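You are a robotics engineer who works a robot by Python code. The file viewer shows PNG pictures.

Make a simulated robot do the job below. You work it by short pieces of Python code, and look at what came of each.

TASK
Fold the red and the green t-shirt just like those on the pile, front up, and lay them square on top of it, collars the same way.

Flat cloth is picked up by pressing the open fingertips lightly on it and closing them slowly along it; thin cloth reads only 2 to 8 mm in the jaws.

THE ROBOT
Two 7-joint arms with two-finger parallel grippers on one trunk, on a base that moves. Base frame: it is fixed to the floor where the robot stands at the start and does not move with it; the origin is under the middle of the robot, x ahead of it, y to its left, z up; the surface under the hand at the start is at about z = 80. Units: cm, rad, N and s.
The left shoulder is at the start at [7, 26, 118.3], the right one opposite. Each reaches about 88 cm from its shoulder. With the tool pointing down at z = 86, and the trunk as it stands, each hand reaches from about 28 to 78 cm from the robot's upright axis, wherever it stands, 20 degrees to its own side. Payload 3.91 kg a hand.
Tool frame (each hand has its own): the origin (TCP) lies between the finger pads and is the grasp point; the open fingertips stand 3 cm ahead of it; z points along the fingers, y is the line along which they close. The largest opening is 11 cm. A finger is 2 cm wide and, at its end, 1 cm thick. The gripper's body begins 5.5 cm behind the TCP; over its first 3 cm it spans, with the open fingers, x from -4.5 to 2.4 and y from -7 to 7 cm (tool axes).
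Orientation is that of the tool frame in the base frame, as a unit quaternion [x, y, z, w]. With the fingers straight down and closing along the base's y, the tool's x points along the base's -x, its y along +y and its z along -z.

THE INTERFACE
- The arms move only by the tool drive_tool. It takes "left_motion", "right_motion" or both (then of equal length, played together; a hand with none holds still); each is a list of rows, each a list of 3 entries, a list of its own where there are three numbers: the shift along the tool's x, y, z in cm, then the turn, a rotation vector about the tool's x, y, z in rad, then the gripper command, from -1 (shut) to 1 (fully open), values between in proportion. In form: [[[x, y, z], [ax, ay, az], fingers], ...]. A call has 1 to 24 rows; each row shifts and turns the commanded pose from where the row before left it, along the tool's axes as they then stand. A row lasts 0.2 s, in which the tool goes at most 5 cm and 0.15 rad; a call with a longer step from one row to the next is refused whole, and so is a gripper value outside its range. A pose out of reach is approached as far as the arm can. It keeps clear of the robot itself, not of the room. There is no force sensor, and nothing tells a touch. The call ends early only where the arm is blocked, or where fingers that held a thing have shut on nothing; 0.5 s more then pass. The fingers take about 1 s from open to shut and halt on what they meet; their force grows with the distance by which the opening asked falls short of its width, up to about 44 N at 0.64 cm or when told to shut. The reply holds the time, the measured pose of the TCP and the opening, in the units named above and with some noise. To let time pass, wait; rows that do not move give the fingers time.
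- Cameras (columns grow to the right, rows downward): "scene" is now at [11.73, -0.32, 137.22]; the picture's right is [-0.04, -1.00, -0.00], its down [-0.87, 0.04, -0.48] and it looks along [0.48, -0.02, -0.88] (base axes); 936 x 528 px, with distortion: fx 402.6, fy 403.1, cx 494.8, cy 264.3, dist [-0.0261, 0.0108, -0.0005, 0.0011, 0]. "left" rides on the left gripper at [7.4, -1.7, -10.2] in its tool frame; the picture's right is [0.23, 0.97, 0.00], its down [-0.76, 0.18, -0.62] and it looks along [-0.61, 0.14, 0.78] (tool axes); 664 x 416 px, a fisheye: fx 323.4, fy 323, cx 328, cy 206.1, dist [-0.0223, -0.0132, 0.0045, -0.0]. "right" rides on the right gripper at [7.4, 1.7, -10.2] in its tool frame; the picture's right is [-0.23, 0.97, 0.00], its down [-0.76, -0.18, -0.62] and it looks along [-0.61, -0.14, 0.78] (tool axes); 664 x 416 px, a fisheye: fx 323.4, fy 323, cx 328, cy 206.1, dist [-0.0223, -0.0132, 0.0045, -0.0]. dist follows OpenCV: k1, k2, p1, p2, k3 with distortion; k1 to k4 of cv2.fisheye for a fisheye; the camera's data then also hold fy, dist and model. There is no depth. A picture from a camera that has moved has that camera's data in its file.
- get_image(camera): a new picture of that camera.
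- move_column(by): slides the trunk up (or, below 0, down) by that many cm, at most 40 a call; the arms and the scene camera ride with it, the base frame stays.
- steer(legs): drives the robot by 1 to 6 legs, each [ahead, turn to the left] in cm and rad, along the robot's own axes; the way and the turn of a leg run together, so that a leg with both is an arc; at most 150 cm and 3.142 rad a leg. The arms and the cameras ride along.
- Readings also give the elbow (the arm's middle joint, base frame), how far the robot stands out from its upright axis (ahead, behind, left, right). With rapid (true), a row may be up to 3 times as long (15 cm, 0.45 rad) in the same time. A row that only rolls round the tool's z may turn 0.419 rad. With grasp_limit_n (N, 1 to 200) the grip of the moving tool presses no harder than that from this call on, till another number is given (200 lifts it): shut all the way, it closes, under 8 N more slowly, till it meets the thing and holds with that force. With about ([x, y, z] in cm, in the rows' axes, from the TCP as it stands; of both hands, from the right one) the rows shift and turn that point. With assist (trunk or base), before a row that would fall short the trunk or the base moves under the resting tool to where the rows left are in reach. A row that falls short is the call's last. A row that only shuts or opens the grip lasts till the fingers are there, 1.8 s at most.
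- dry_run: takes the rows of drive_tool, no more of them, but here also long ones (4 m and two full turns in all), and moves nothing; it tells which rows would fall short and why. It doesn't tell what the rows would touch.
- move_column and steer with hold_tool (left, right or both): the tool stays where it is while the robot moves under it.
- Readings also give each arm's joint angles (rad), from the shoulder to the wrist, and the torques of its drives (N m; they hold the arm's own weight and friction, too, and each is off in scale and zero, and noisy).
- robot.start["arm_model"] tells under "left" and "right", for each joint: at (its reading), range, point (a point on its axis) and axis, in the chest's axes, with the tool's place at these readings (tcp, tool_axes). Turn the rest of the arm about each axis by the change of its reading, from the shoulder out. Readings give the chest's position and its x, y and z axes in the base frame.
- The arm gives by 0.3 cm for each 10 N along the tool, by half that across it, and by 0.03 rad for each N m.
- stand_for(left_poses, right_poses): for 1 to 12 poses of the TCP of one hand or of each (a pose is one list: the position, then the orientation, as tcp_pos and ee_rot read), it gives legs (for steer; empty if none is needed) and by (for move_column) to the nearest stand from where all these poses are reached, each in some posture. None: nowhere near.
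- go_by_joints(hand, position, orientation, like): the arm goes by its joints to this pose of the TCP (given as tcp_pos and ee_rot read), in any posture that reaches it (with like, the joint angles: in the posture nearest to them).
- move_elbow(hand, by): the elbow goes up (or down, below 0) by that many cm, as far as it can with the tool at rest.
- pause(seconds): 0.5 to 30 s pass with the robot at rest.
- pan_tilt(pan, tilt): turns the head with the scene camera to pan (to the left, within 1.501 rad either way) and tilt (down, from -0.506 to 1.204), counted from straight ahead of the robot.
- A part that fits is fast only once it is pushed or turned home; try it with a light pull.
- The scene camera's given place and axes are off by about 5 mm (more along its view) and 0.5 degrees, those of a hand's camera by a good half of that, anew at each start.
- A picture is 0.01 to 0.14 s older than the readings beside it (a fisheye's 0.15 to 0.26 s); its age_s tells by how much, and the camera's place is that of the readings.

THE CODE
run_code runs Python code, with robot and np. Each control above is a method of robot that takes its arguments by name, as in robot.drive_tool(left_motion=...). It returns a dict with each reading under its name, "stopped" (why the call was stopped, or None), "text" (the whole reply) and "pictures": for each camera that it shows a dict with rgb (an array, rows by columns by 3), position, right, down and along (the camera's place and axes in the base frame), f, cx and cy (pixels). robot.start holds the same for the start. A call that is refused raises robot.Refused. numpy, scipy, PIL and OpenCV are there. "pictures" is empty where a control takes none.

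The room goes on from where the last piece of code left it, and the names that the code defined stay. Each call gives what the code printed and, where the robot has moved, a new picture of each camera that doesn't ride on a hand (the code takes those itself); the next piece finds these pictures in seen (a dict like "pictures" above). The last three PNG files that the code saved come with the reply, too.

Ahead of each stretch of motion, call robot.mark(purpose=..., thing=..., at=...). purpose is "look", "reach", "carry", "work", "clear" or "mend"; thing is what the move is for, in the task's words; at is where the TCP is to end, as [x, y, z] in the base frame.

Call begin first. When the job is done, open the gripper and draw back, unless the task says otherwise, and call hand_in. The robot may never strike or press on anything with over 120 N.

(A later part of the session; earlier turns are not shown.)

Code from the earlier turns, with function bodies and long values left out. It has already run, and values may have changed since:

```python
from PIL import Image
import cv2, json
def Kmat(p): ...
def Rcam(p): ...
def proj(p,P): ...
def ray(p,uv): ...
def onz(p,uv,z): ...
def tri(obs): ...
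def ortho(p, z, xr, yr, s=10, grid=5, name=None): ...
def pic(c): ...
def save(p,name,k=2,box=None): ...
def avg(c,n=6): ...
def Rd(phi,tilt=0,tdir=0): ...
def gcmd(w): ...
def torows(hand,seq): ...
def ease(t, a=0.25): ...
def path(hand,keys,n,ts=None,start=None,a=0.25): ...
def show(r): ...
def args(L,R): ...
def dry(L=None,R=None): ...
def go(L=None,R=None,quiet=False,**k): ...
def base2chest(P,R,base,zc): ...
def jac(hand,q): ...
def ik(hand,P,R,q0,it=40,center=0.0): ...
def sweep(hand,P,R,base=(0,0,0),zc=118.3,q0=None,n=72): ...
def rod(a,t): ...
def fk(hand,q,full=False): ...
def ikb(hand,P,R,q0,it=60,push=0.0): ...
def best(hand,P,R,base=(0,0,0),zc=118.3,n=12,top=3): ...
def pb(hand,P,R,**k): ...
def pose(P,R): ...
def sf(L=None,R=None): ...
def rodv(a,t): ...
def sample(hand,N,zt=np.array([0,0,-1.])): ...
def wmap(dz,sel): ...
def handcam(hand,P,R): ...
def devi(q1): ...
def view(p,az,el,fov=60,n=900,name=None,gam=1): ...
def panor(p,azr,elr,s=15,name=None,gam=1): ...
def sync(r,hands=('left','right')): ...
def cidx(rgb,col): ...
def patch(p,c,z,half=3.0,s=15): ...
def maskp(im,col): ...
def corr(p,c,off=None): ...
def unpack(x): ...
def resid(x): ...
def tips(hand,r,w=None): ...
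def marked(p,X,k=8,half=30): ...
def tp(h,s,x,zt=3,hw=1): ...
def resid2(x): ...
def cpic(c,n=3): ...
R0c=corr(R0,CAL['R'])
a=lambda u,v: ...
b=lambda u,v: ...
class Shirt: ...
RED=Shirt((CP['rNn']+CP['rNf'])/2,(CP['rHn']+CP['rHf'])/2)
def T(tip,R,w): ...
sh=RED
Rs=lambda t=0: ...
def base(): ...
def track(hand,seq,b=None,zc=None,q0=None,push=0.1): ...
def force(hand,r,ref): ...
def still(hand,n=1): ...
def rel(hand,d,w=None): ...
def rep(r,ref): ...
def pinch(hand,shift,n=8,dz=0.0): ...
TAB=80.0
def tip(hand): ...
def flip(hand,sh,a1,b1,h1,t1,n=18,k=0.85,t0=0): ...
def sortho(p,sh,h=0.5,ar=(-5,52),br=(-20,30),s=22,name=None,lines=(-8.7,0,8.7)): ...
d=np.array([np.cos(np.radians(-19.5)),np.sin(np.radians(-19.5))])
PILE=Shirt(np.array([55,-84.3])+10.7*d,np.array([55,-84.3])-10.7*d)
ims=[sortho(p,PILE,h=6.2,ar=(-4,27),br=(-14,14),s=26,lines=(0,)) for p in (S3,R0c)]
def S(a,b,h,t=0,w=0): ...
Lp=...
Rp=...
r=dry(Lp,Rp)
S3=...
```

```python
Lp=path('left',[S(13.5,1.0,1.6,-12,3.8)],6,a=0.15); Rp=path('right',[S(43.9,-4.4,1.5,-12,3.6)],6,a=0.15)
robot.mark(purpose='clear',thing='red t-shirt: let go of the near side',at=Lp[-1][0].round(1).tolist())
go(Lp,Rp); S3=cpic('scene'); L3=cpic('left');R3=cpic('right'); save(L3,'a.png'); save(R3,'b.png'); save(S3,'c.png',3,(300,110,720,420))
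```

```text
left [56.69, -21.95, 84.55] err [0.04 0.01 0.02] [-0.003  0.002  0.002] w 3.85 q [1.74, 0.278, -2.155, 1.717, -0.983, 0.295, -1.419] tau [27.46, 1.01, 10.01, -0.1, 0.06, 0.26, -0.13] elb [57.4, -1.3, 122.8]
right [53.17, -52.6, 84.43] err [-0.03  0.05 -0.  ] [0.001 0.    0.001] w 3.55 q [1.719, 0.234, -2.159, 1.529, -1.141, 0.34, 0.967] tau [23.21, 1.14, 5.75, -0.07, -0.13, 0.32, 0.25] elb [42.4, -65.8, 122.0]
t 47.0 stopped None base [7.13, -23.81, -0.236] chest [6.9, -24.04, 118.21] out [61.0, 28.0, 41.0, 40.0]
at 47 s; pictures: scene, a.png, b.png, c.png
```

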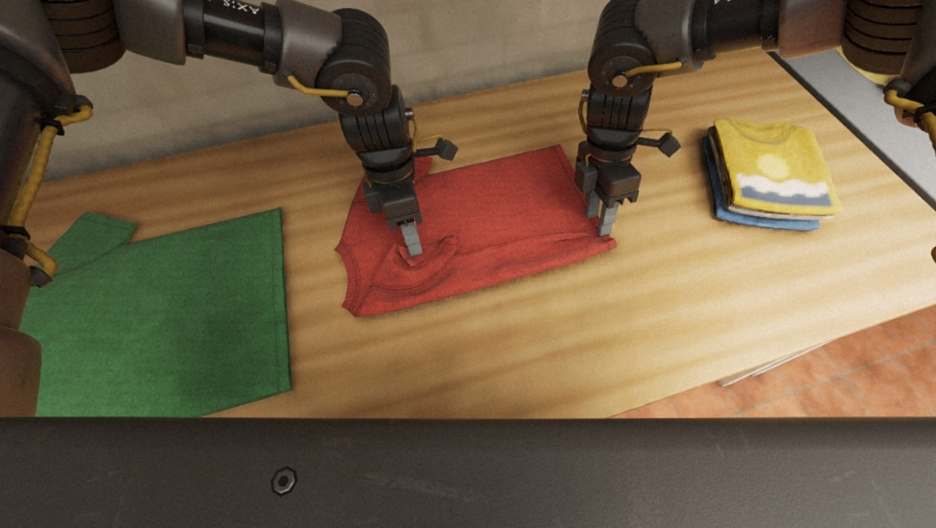

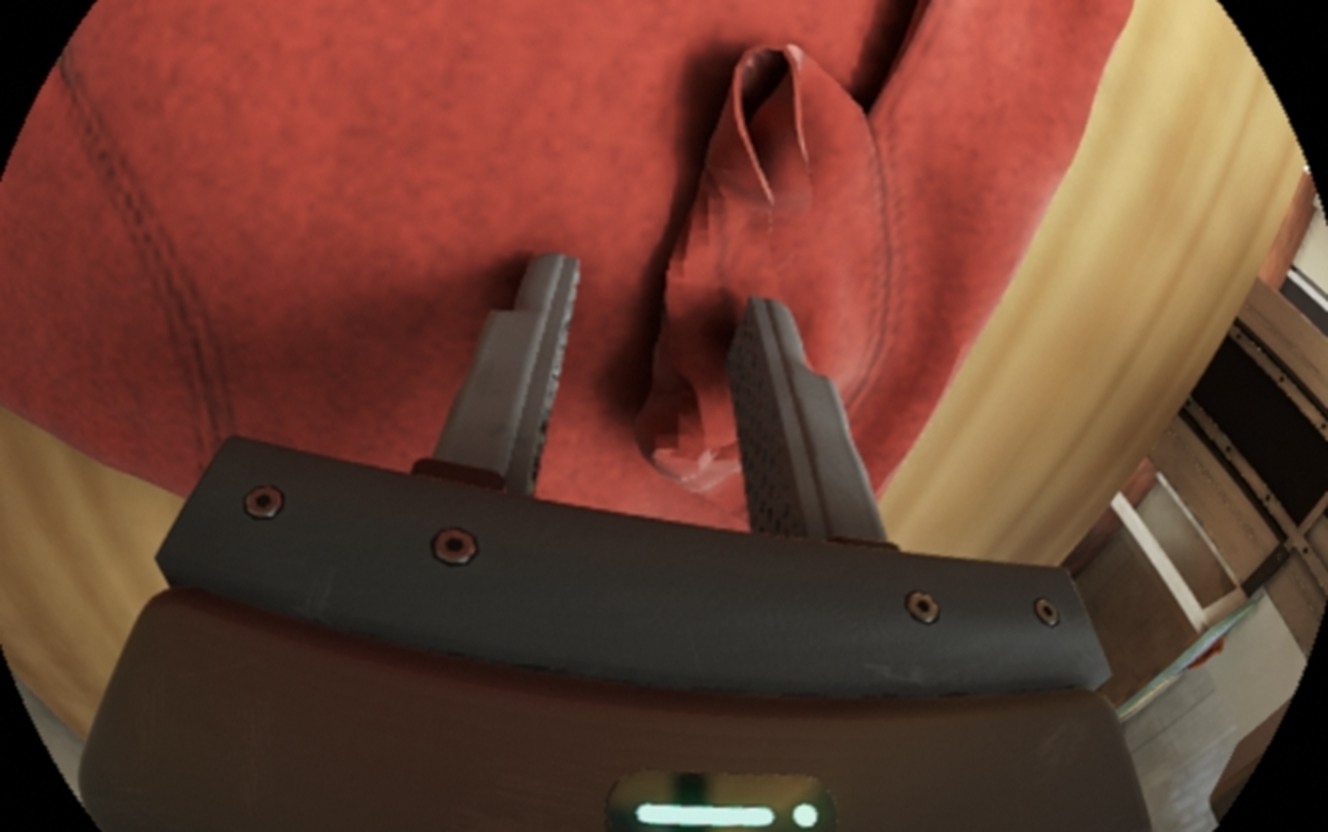

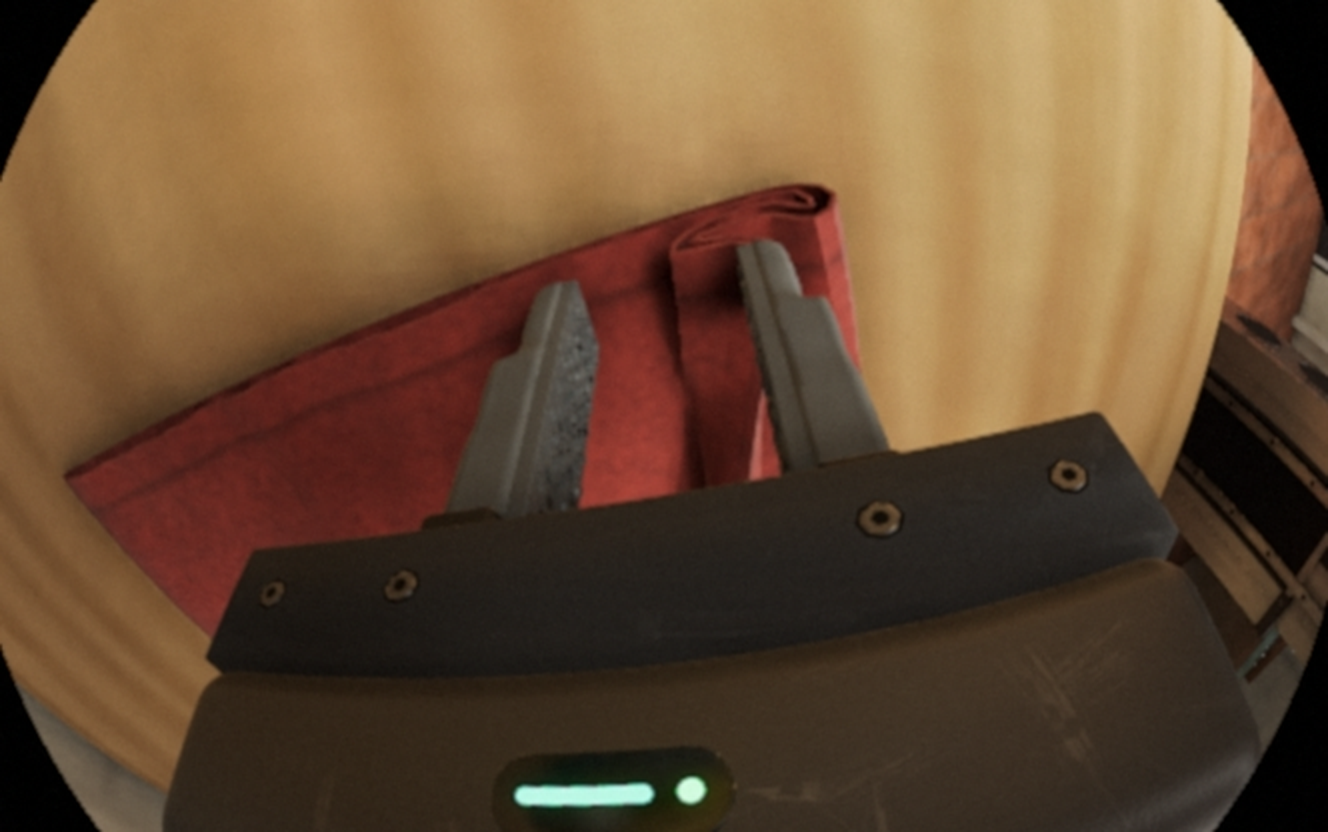

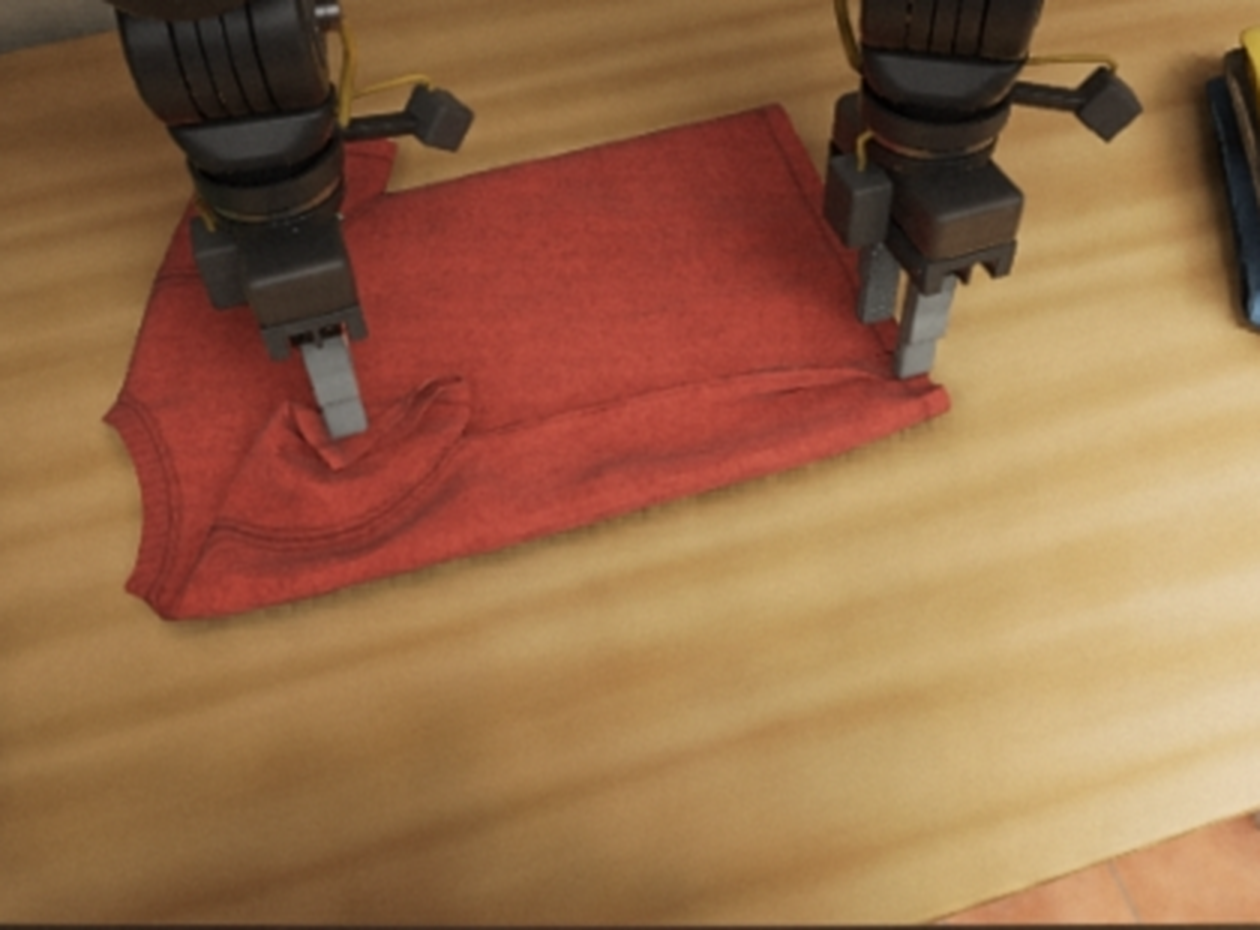

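```python
Lp=path('left',[S(13.5,2.5,1.15,0,3.8),S(13.5,9,1.1,3,3.8),S(13.5,14,3.0,0,3.8),S(13.5,19.5,3.0,0,3.8)],16,a=0.15,ts=[0.2,0.6,0.8,1])
Rp=path('right',[S(43.9,-3.3,1.15,0,3.6),S(43.9,2.0,1.05,3,3.6),S(43.9,7,3.0,0,3.4),S(43.9,13.0,3.0,0,3.2)],16,a=0.15,ts=[0.2,0.6,0.8,1])
r=dry(Lp,Rp)
if 'every row' in r['text']:
    robot.mark(purpose='reach',thing='red t-shirt: brush the flap flat, on to the far sleeve and hem corner',at=Lp[-1][0].round(1).tolist())
    go(Lp,Rp); S3=cpic('scene'); L3=cpic('left');R3=cpic('right'); sortho(S3,sh,name='a.png',lines=(-9.35,-0.75,7.85))
    Image.fromarray(np.hstack([L3['rgb'],R3['rgb']])).save('b.png')
```

```text
left_motion max step 2.16 0.074
right_motion max step 2.2 0.074
every row is in reach
left [74.45, -20.83, 85.98] err [-0.04 -0.01 -0.02] [-0.003 -0.     0.002] w 3.85 q [1.705, 0.154, -2.246, 1.058, -1.038, 0.424, -1.864] tau [32.15, 1.23, 7.88, -1.82, -0.04, 0.14, -0.09] elb [57.2, -5.8, 121.5]
right [69.92, -51.58, 85.99] err [-0.02 -0.01 -0.01] [ 0.004  0.002 -0.002] w 3.26 q [1.627, -0.108, -2.34, 0.648, -1.084, 0.635, 0.599] tau [25.91, 1.09, 2.16, -3.08, 0.07, 0.09, 0.26] elb [45.5, -53.5, 118.2]
t 50.7 stopped None base [7.12, -23.81, -0.236] chest [6.89, -24.03, 118.29] out [74.0, 28.0, 38.0, 32.0]
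at 51 s; pictures: scene, a.png, b.png
```

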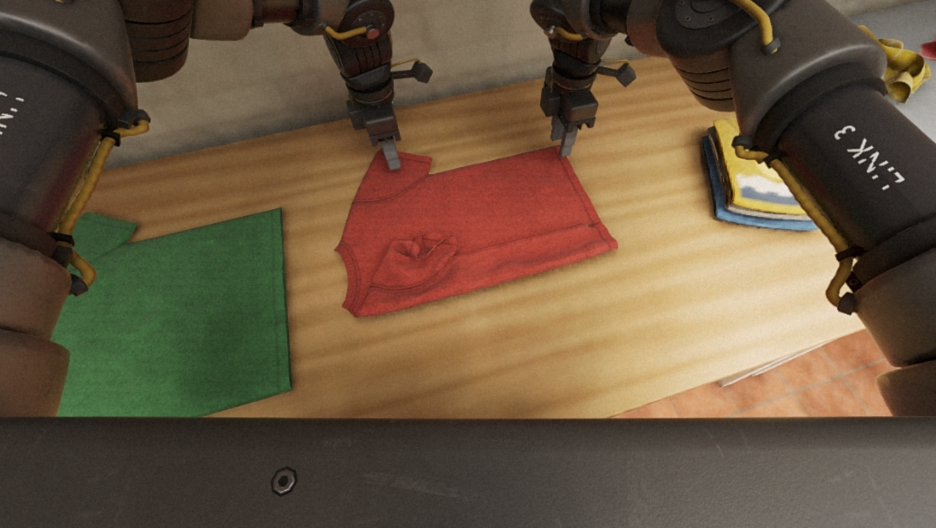

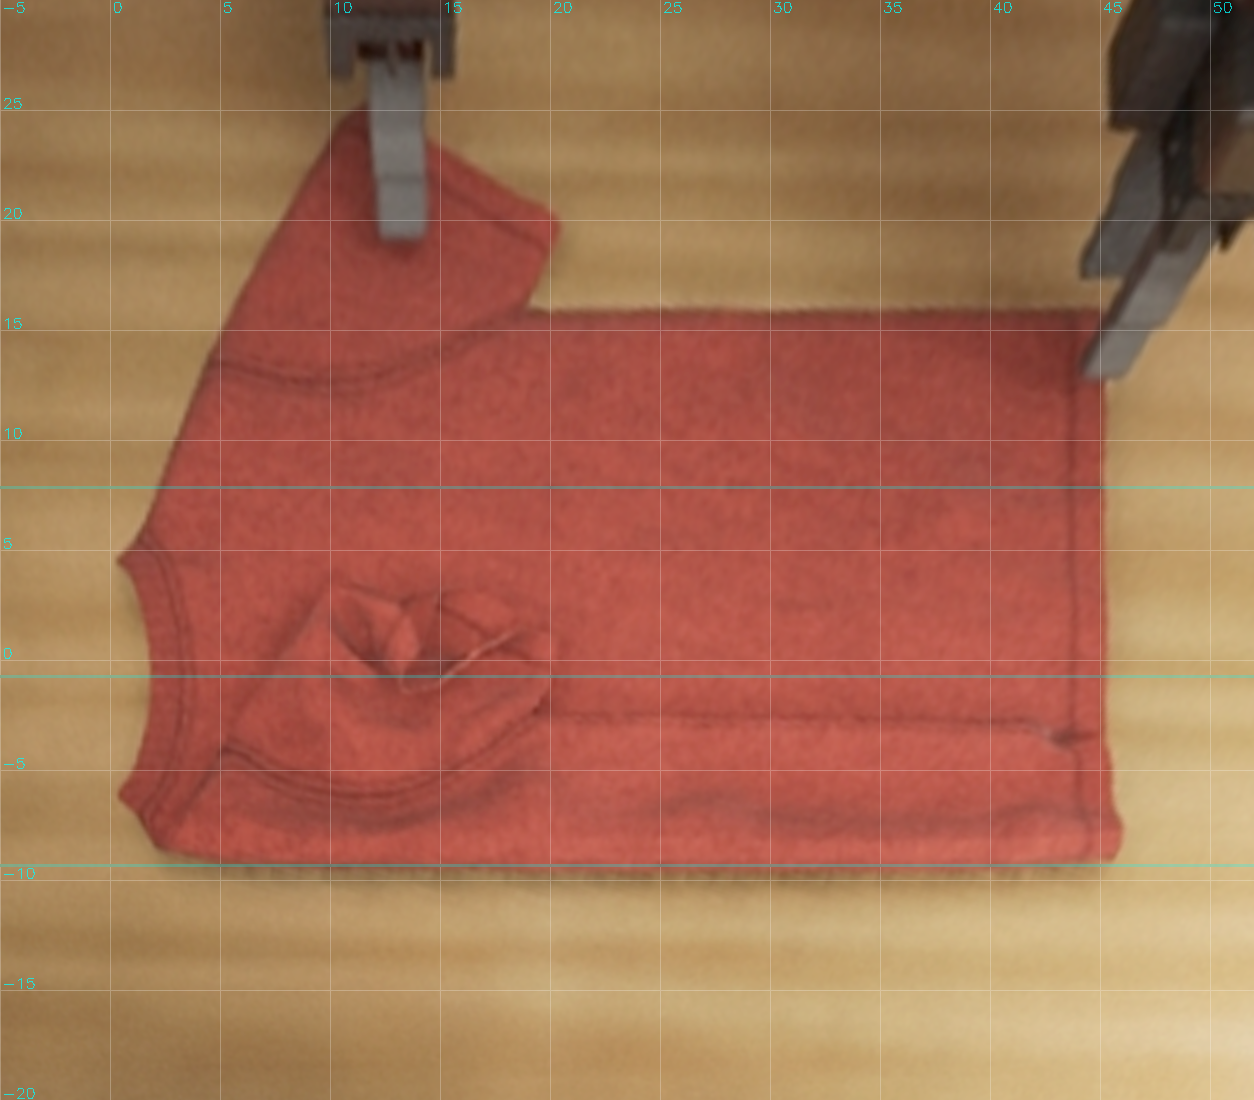

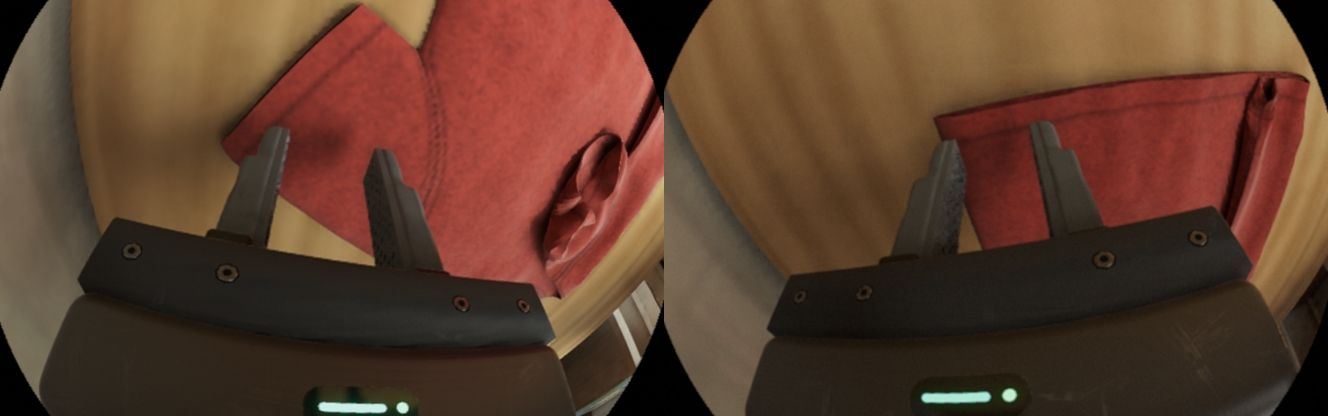

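```python
S3=cpic('scene',8); L3=cpic('left',6); R3=cpic('right',6)
def savg(p,name,k,box,g=0.7):
    q=dict(p); q['rgb']=(255*(p['rgb']/255.)**g).astype(np.uint8); save(q,name,k,box)
savg(S3,'a.png',9,(350,210,480,320)); savg(L3,'b.png',6,(500,90,664,320)); savg(R3,'c.png',6,(520,50,664,260))
```

```text
at 51 s; pictures: a.png, b.png, c.png
```

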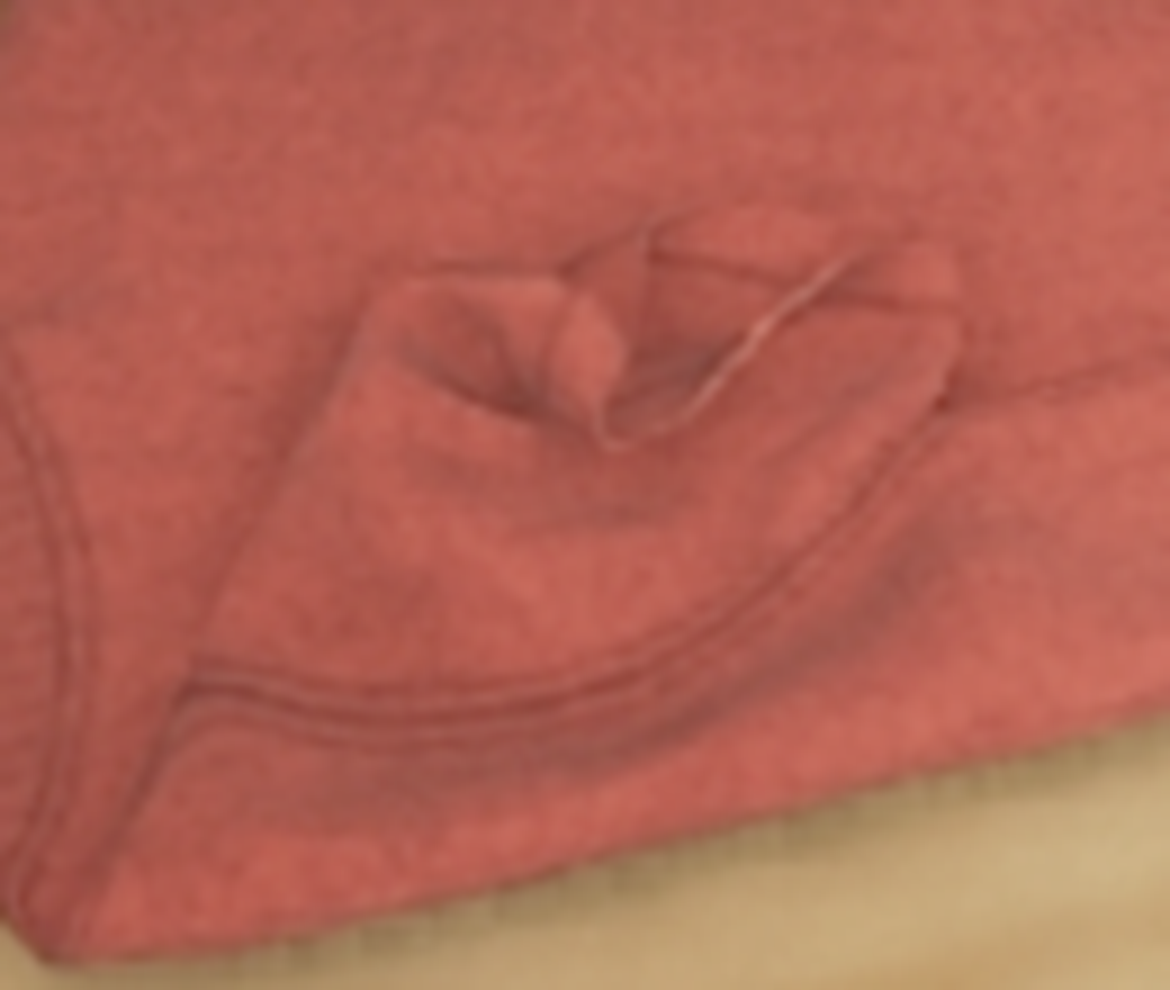

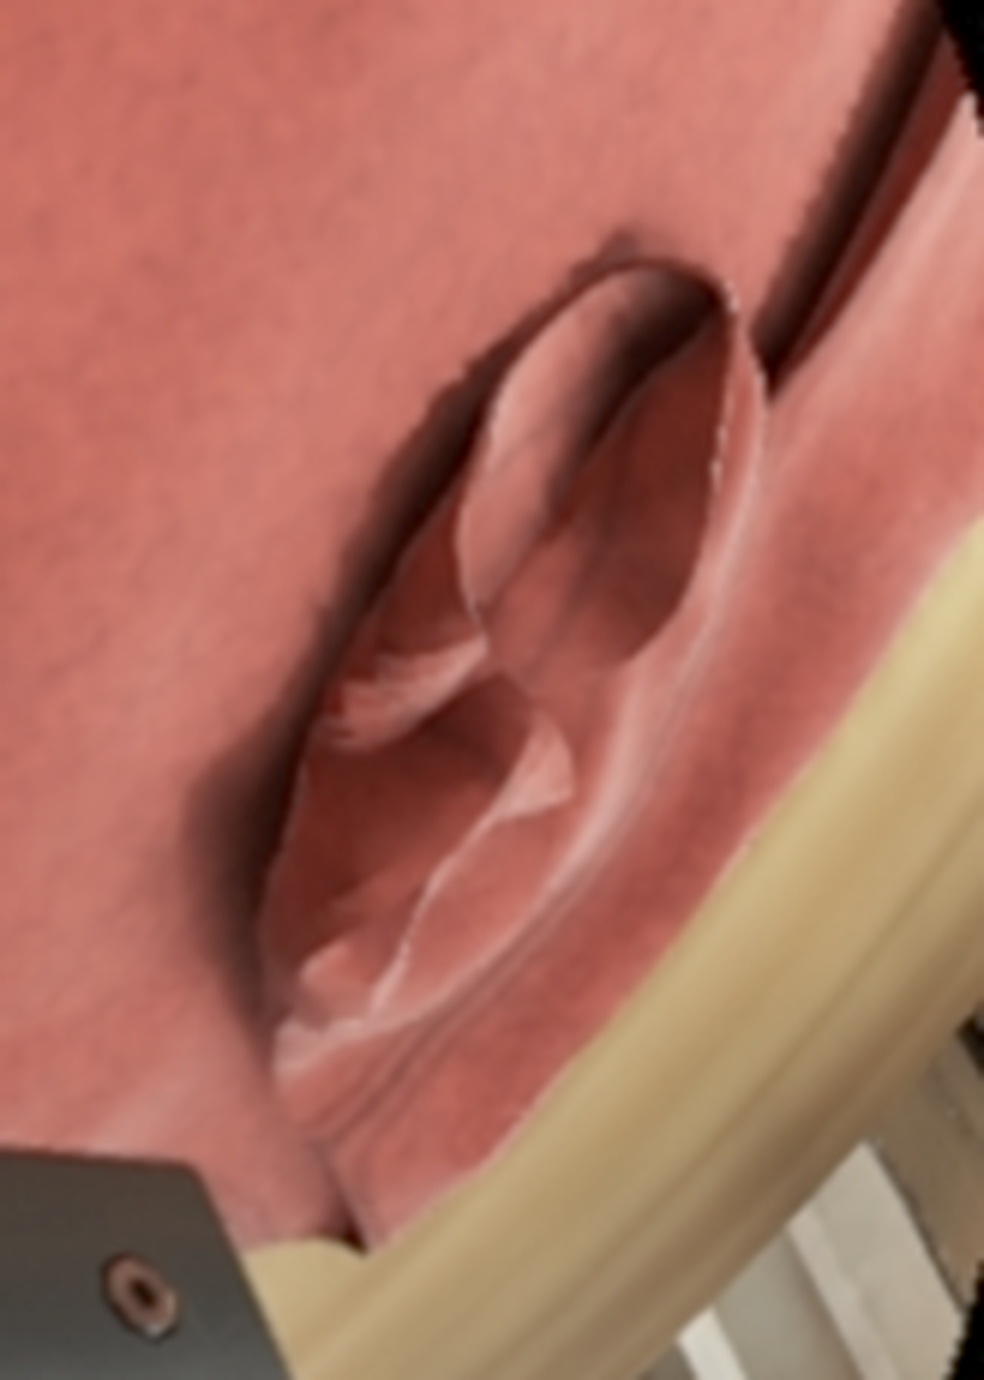

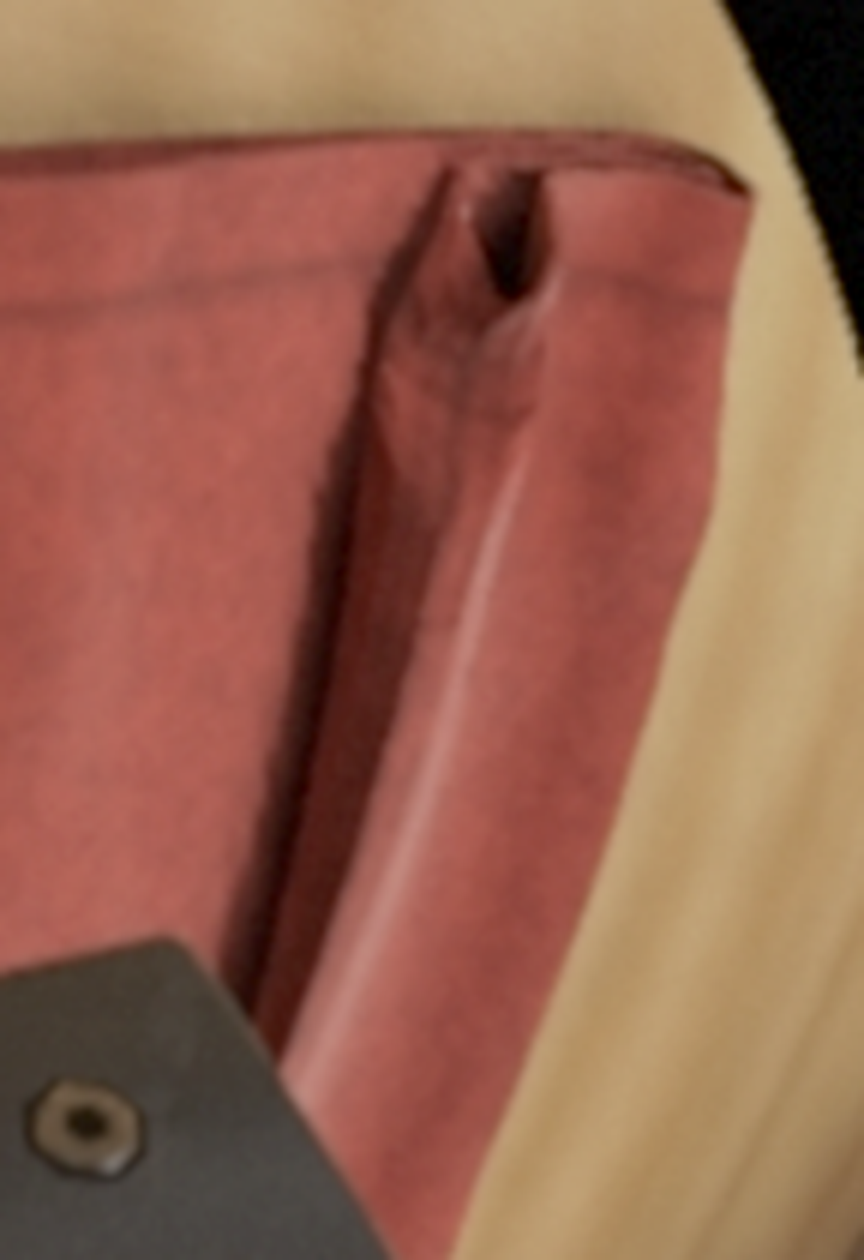

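```python
Lp1=path('left',[S(13.2,3,4.2,0,2.0),S(12.9,-3.5,3.2,0,1.3),S(12.8,-4.4,0.9,0,1.3)],11,ts=[0.55,0.85,1],a=0.2)
Lp2=path('left',[S(12.4,1,0.8,0,1.3),S(11.8,7.5,0.75,0,1.3),S(11.7,13,2.5,0,2.2),S(11.7,20,3.0,0,2.8)],13,ts=[0.33,0.66,0.84,1],a=0.15,start=Lp1[-1])
r=dry(Lp1+Lp2)
if 'every row' in r['text']:
    robot.mark(purpose='mend',thing='red t-shirt: stroke the curled cuff flat',at=Lp2[-1][0].round(1).tolist())
    go(Lp1+Lp2); S3=cpic('scene',6); L3=cpic('left'); sortho(S3,sh,name='a.png',lines=(-9.35,-0.75,7.85)); savg(L3,'b.png',2,None)
```

```text
left_motion max step 3.65 0.0
every row is in reach
left [74.92, -18.92, 85.95] err [ 0.05  0.07 -0.05] [-0.006 -0.003  0.002] w 2.74 q [1.676, 0.204, -2.173, 1.045, -1.098, 0.372, -1.939] tau [31.89, 1.05, 7.99, -1.37, 0.05, 0.18, -0.1] elb [57.5, -4.1, 120.8]
right [69.94, -51.59, 86.0] err [-0.   -0.02  0.  ] [ 0.001  0.001 -0.002] w 3.26 q [1.62, -0.11, -2.342, 0.644, -1.079, 0.634, 0.6] tau [25.55, 0.59, 1.87, -3.49, 0.05, 0.23, 0.22] elb [45.5, -53.5, 118.3]
t 56.0 stopped None base [7.13, -23.81, -0.236] chest [6.9, -24.0, 118.63] out [74.0, 28.0, 40.0, 32.0]
at 56 s; pictures: scene, a.png, b.png
```

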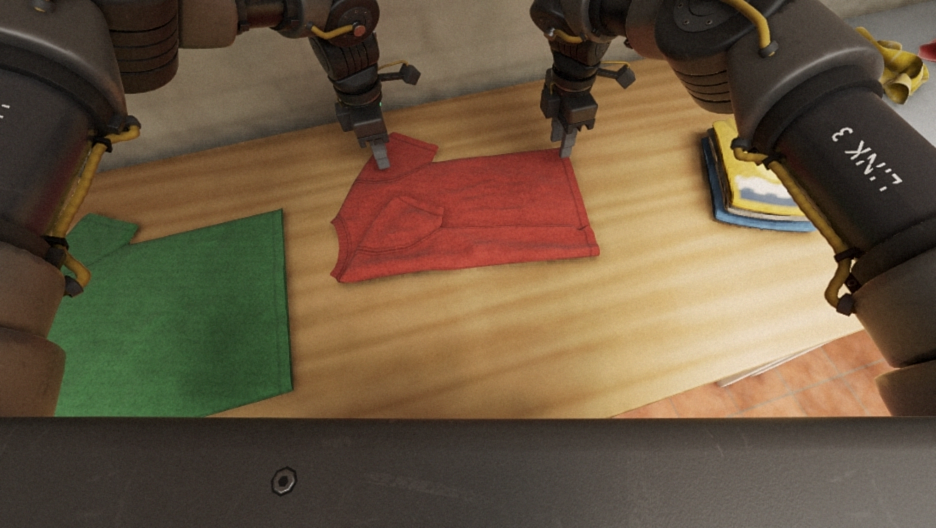

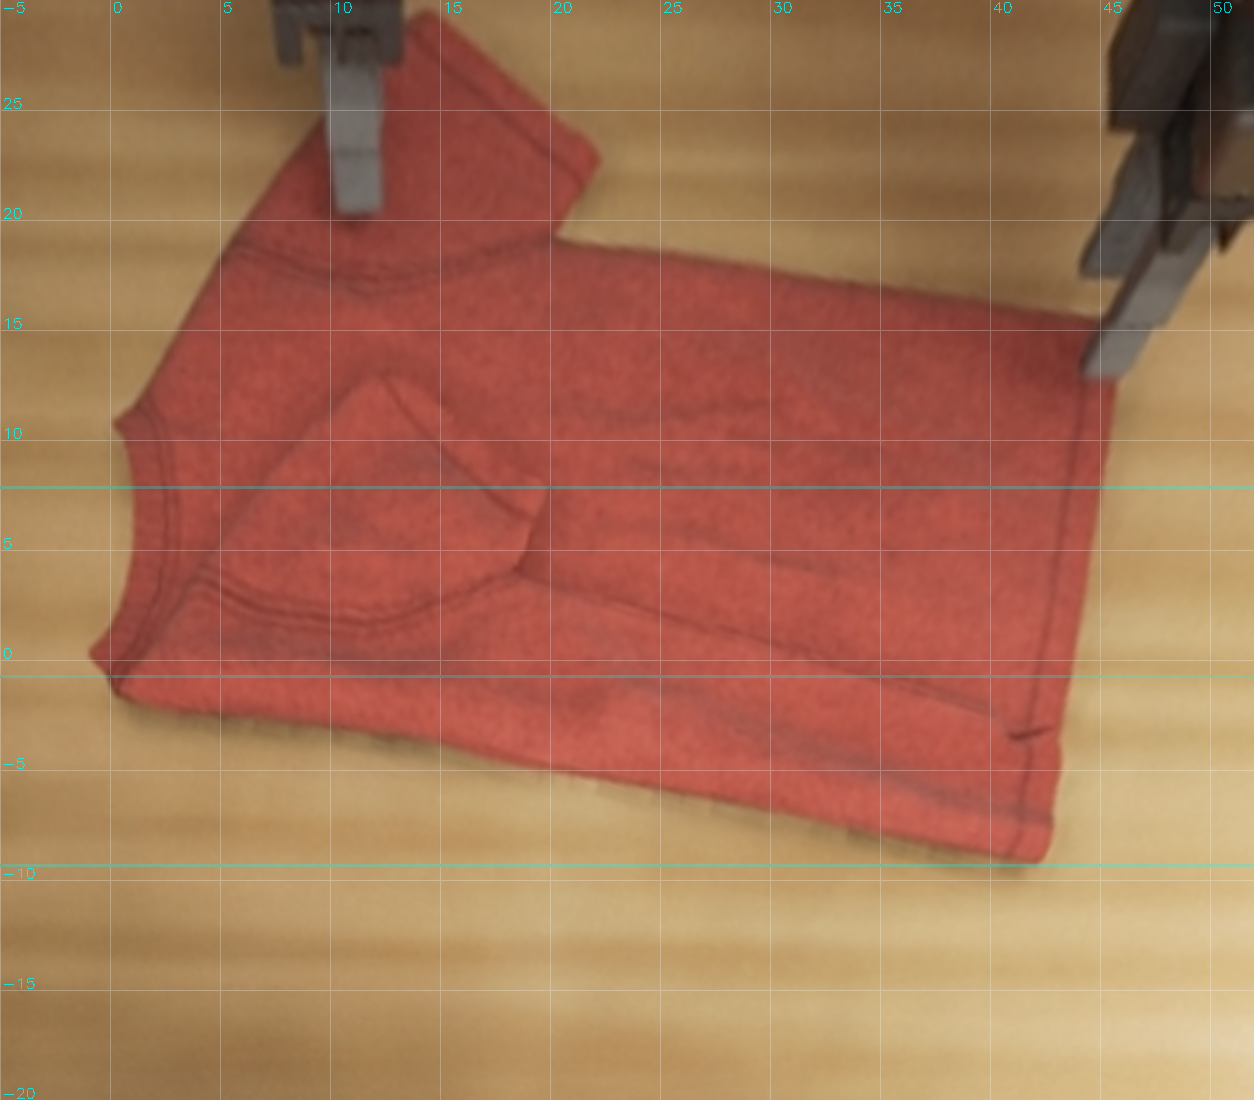

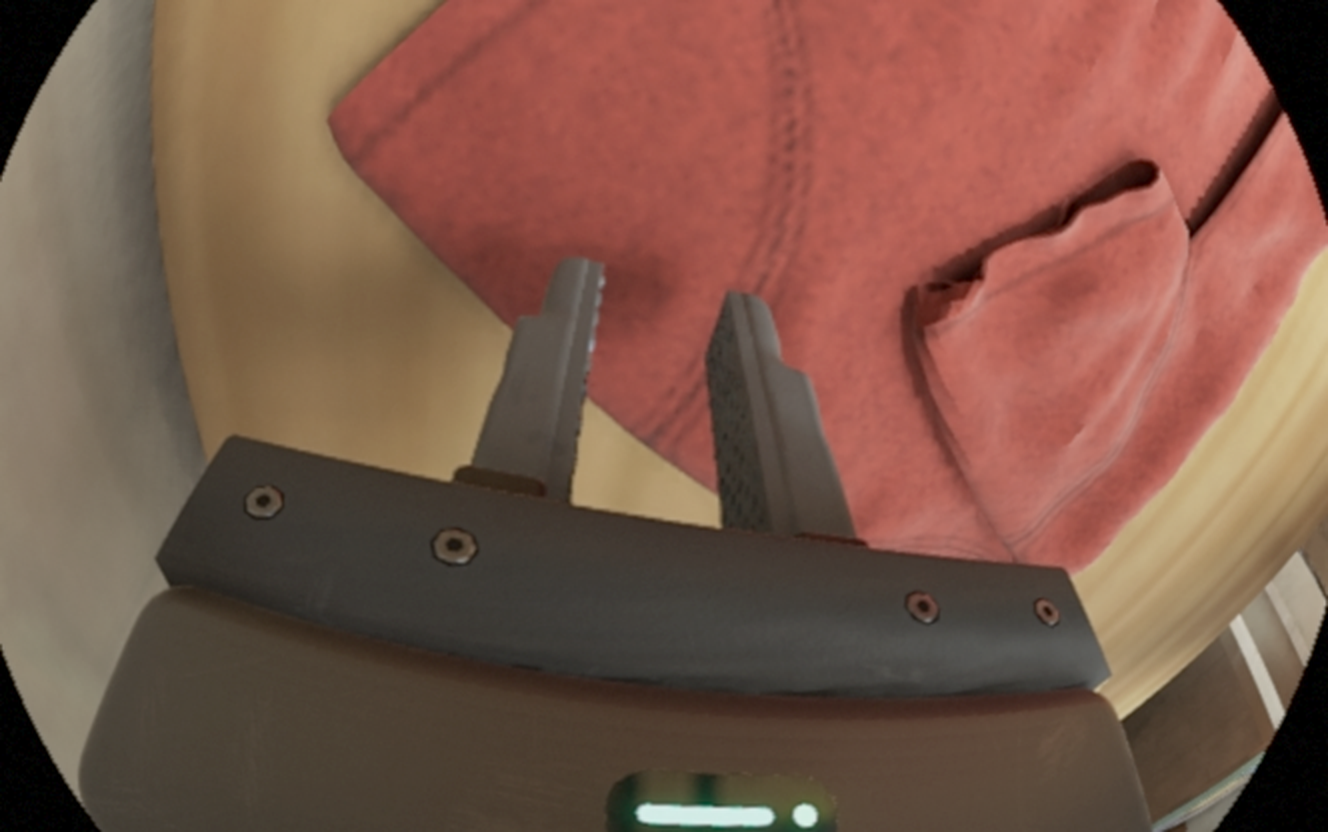

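```python
OLD=RED
sh=Shirt(OLD.w(-0.4,5.5),OLD.w(44.2,-1.1))
Lp=path('left',[S(9.5,3,3.0,0,2.8),S(9.5,-1.2,1.3,0,2.8),S(9.5,-2.0,0.95,0,2.8),S(9.5,-4.6,0.9,0,2.8)],16,ts=[0.42,0.65,0.73,1],a=0.15)
Rp=path('right',[S(38,3,3.0,0,3.0),S(37,-3.0,2.4,0,2.8),S(37,-4.2,1.5,0,2.8)],16,ts=[0.45,0.8,1],a=0.15)
r=dry(Lp,Rp)
if 'every row' in r['text']:
    robot.mark(purpose='mend',thing='red t-shirt: slide it back within reach',at=Lp[-1][0].round(1).tolist())
    ref=go(Lp,Rp); S3=cpic('scene',4); L3=cpic('left'); sortho(S3,sh,name='a.png'); savg(L3,'b.png',2,None)
```

```text
left_motion max step 2.55 0.026
right_motion max step 2.12 0.024
every row is in reach
left [54.25, -16.9, 83.86] err [-0.    0.03 -0.04] [0.    0.003 0.002] w 2.74 q [1.709, 0.407, -2.1, 2.023, -1.087, -0.082, -1.426] tau [24.79, 0.68, 10.05, 1.07, -0.03, 0.34, -0.16] elb [57.4, 3.5, 121.6]
right [52.42, -44.29, 84.44] err [ 0.04  0.08 -0.06] [-0.003 -0.003 -0.001] w 2.77 q [1.635, 0.194, -1.946, 1.728, -1.206, 0.002, 1.372] tau [21.49, 0.31, 6.59, 0.45, 0.0, 0.26, 0.25] elb [43.2, -64.1, 119.5]
t 59.9 stopped None base [7.13, -23.81, -0.236] chest [6.91, -24.02, 118.25] out [55.0, 28.0, 46.0, 37.0]
at 60 s; pictures: scene, a.png, b.png
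```

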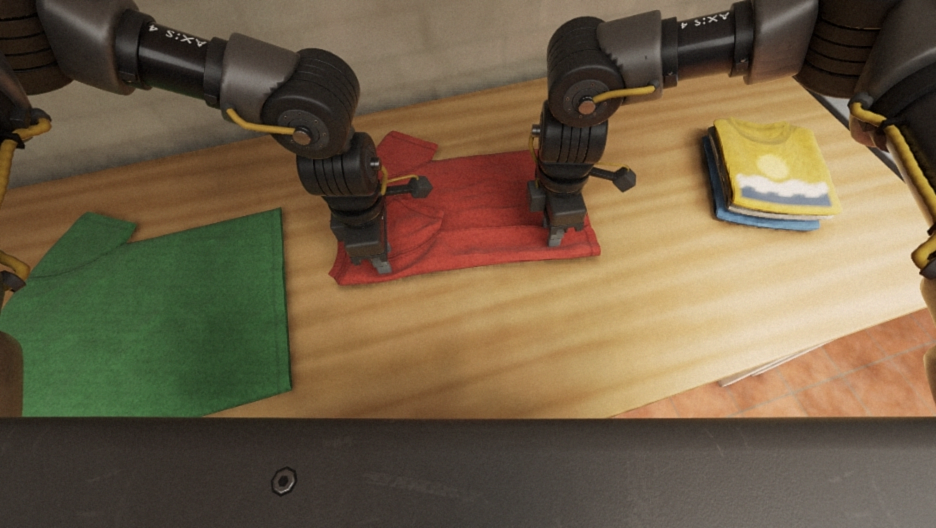

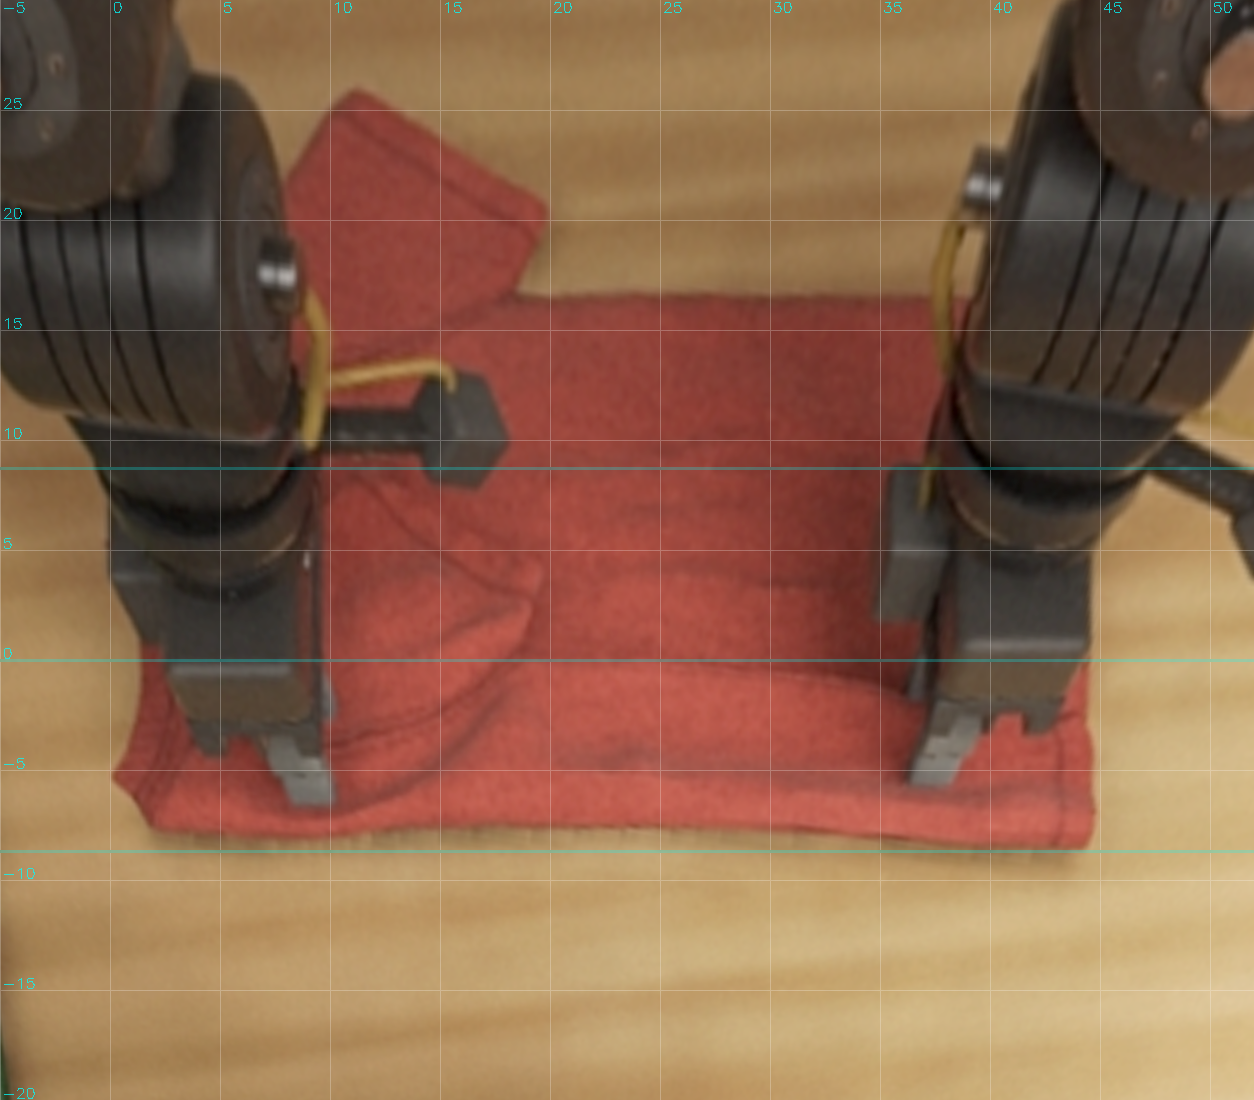

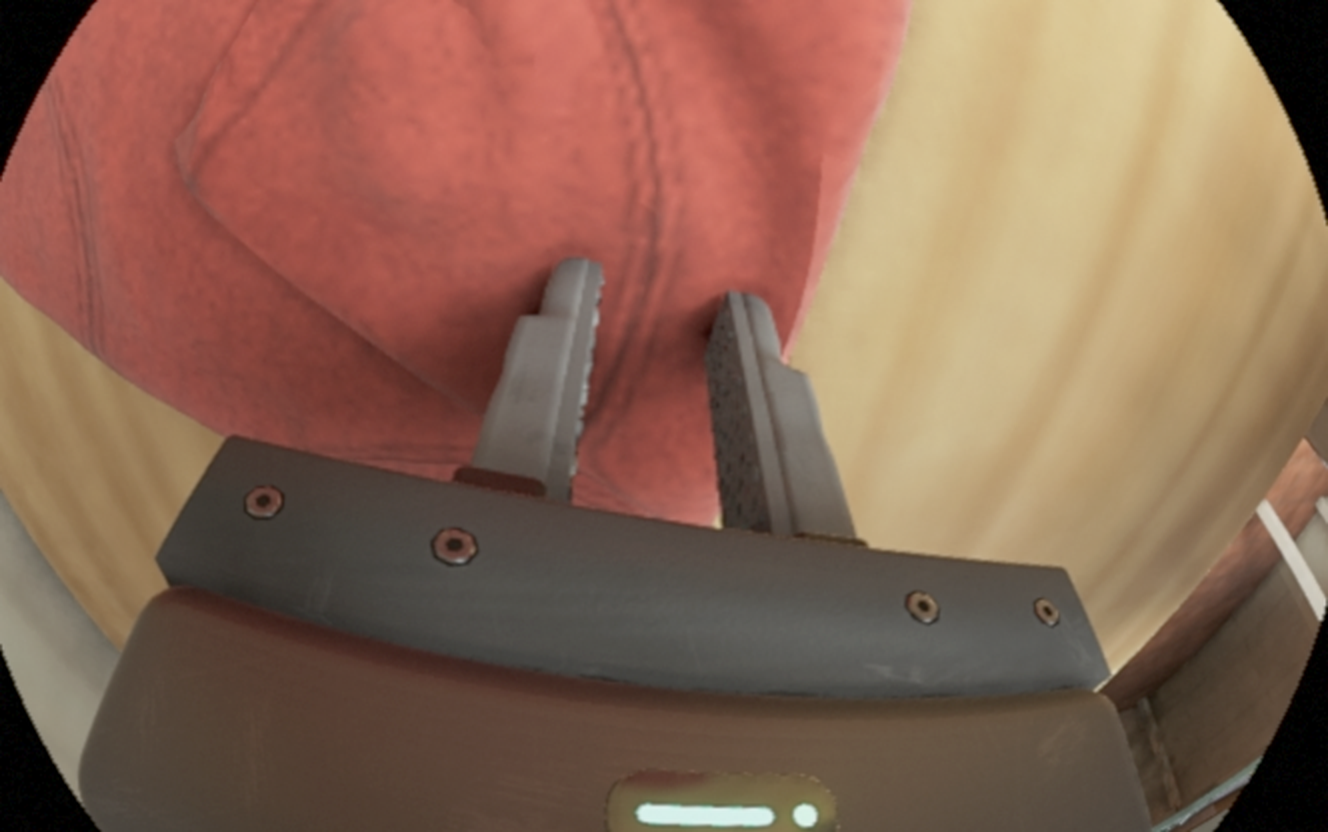

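```python
Lp=path('left',[S(9.5,-5.5,0.85,0,2.8),S(9.5,-5.6,0.55,0,2.8)],5,ts=[0.6,1]); Rp=path('right',[S(37,-4.3,0.9,0,2.8),S(37,-4.6,0.55,0,2.8)],5,ts=[0.6,1])
robot.mark(purpose='mend',thing='red t-shirt: slide it back within reach',at=OLD.w(9.5,-9.6,3.55).round(1).tolist())
r=go(Lp,Rp,quiet=True); rep(r,ref)
sh=Shirt(OLD.w(0.3,-4),OLD.w(45,-4))
Lp=path('left',[S(9.5,-5.6,0.55,0,2.8)],12); Rp=path('right',[S(37,-4.6,0.55,0,2.8)],12)
Lp2=path('left',[S(9.7,-5.4,2.5,0,2.8),S(10.5,0,4.2,0,2.8),S(11.3,19,3.8,0,2.8)],12,start=Lp[-1],ts=[0.17,0.4,1],a=0.15)
Rp2=path('right',[S(37.2,-4.4,2.5,0,2.8),S(39,0,4.0,0,2.8),S(43.2,12,3.5,0,2.8)],12,start=Rp[-1],ts=[0.17,0.45,1],a=0.15)
r=dry(Lp+Lp2,Rp+Rp2)
if 'every row' in r['text']:
    go(Lp+Lp2,Rp+Rp2); S3=cpic('scene',4); L3=cpic('left');R3=cpic('right'); sortho(S3,sh,name='a.png')
    Image.fromarray(np.hstack([L3['rgb'],R3['rgb']])).save('b.png')
```

```text
left z 83.55 dz +0.02 F [0.6 0.7 3. ] tau [23.88, -0.48, 8.94, 1.39, -0.02, 0.19, -0.1] | right z 83.55 dz +0.06 F [1.  0.9 0.2] tau [21.06, 0.69, 6.21, 0.94, -0.02, 0.23, 0.2]
left_motion max step 3.36 0.016
right_motion max step 2.44 0.016
every row is in reach
left [69.79, -19.18, 86.8] err [-0.08  0.03  0.  ] [-0.003 -0.    -0.002] w 2.74 q [1.738, 0.288, -2.136, 1.368, -1.089, 0.258, -1.747] tau [30.94, 1.32, 9.95, -1.31, 0.0, 0.14, -0.12] elb [57.4, -0.9, 122.9]
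right [64.89, -51.47, 86.54] err [-0.04  0.02  0.04] [0.    0.    0.001] w 2.77 q [1.667, 0.106, -2.061, 1.093, -1.178, 0.302, 0.723] tau [24.38, 0.34, 4.96, -1.59, 0.13, 0.15, 0.17] elb [44.1, -61.1, 120.5]
t 66.7 stopped None base [7.12, -23.81, -0.236] chest [6.87, -24.03, 118.28] out [69.0, 28.0, 42.0, 36.0]
at 67 s; pictures: scene, a.png, b.png
```

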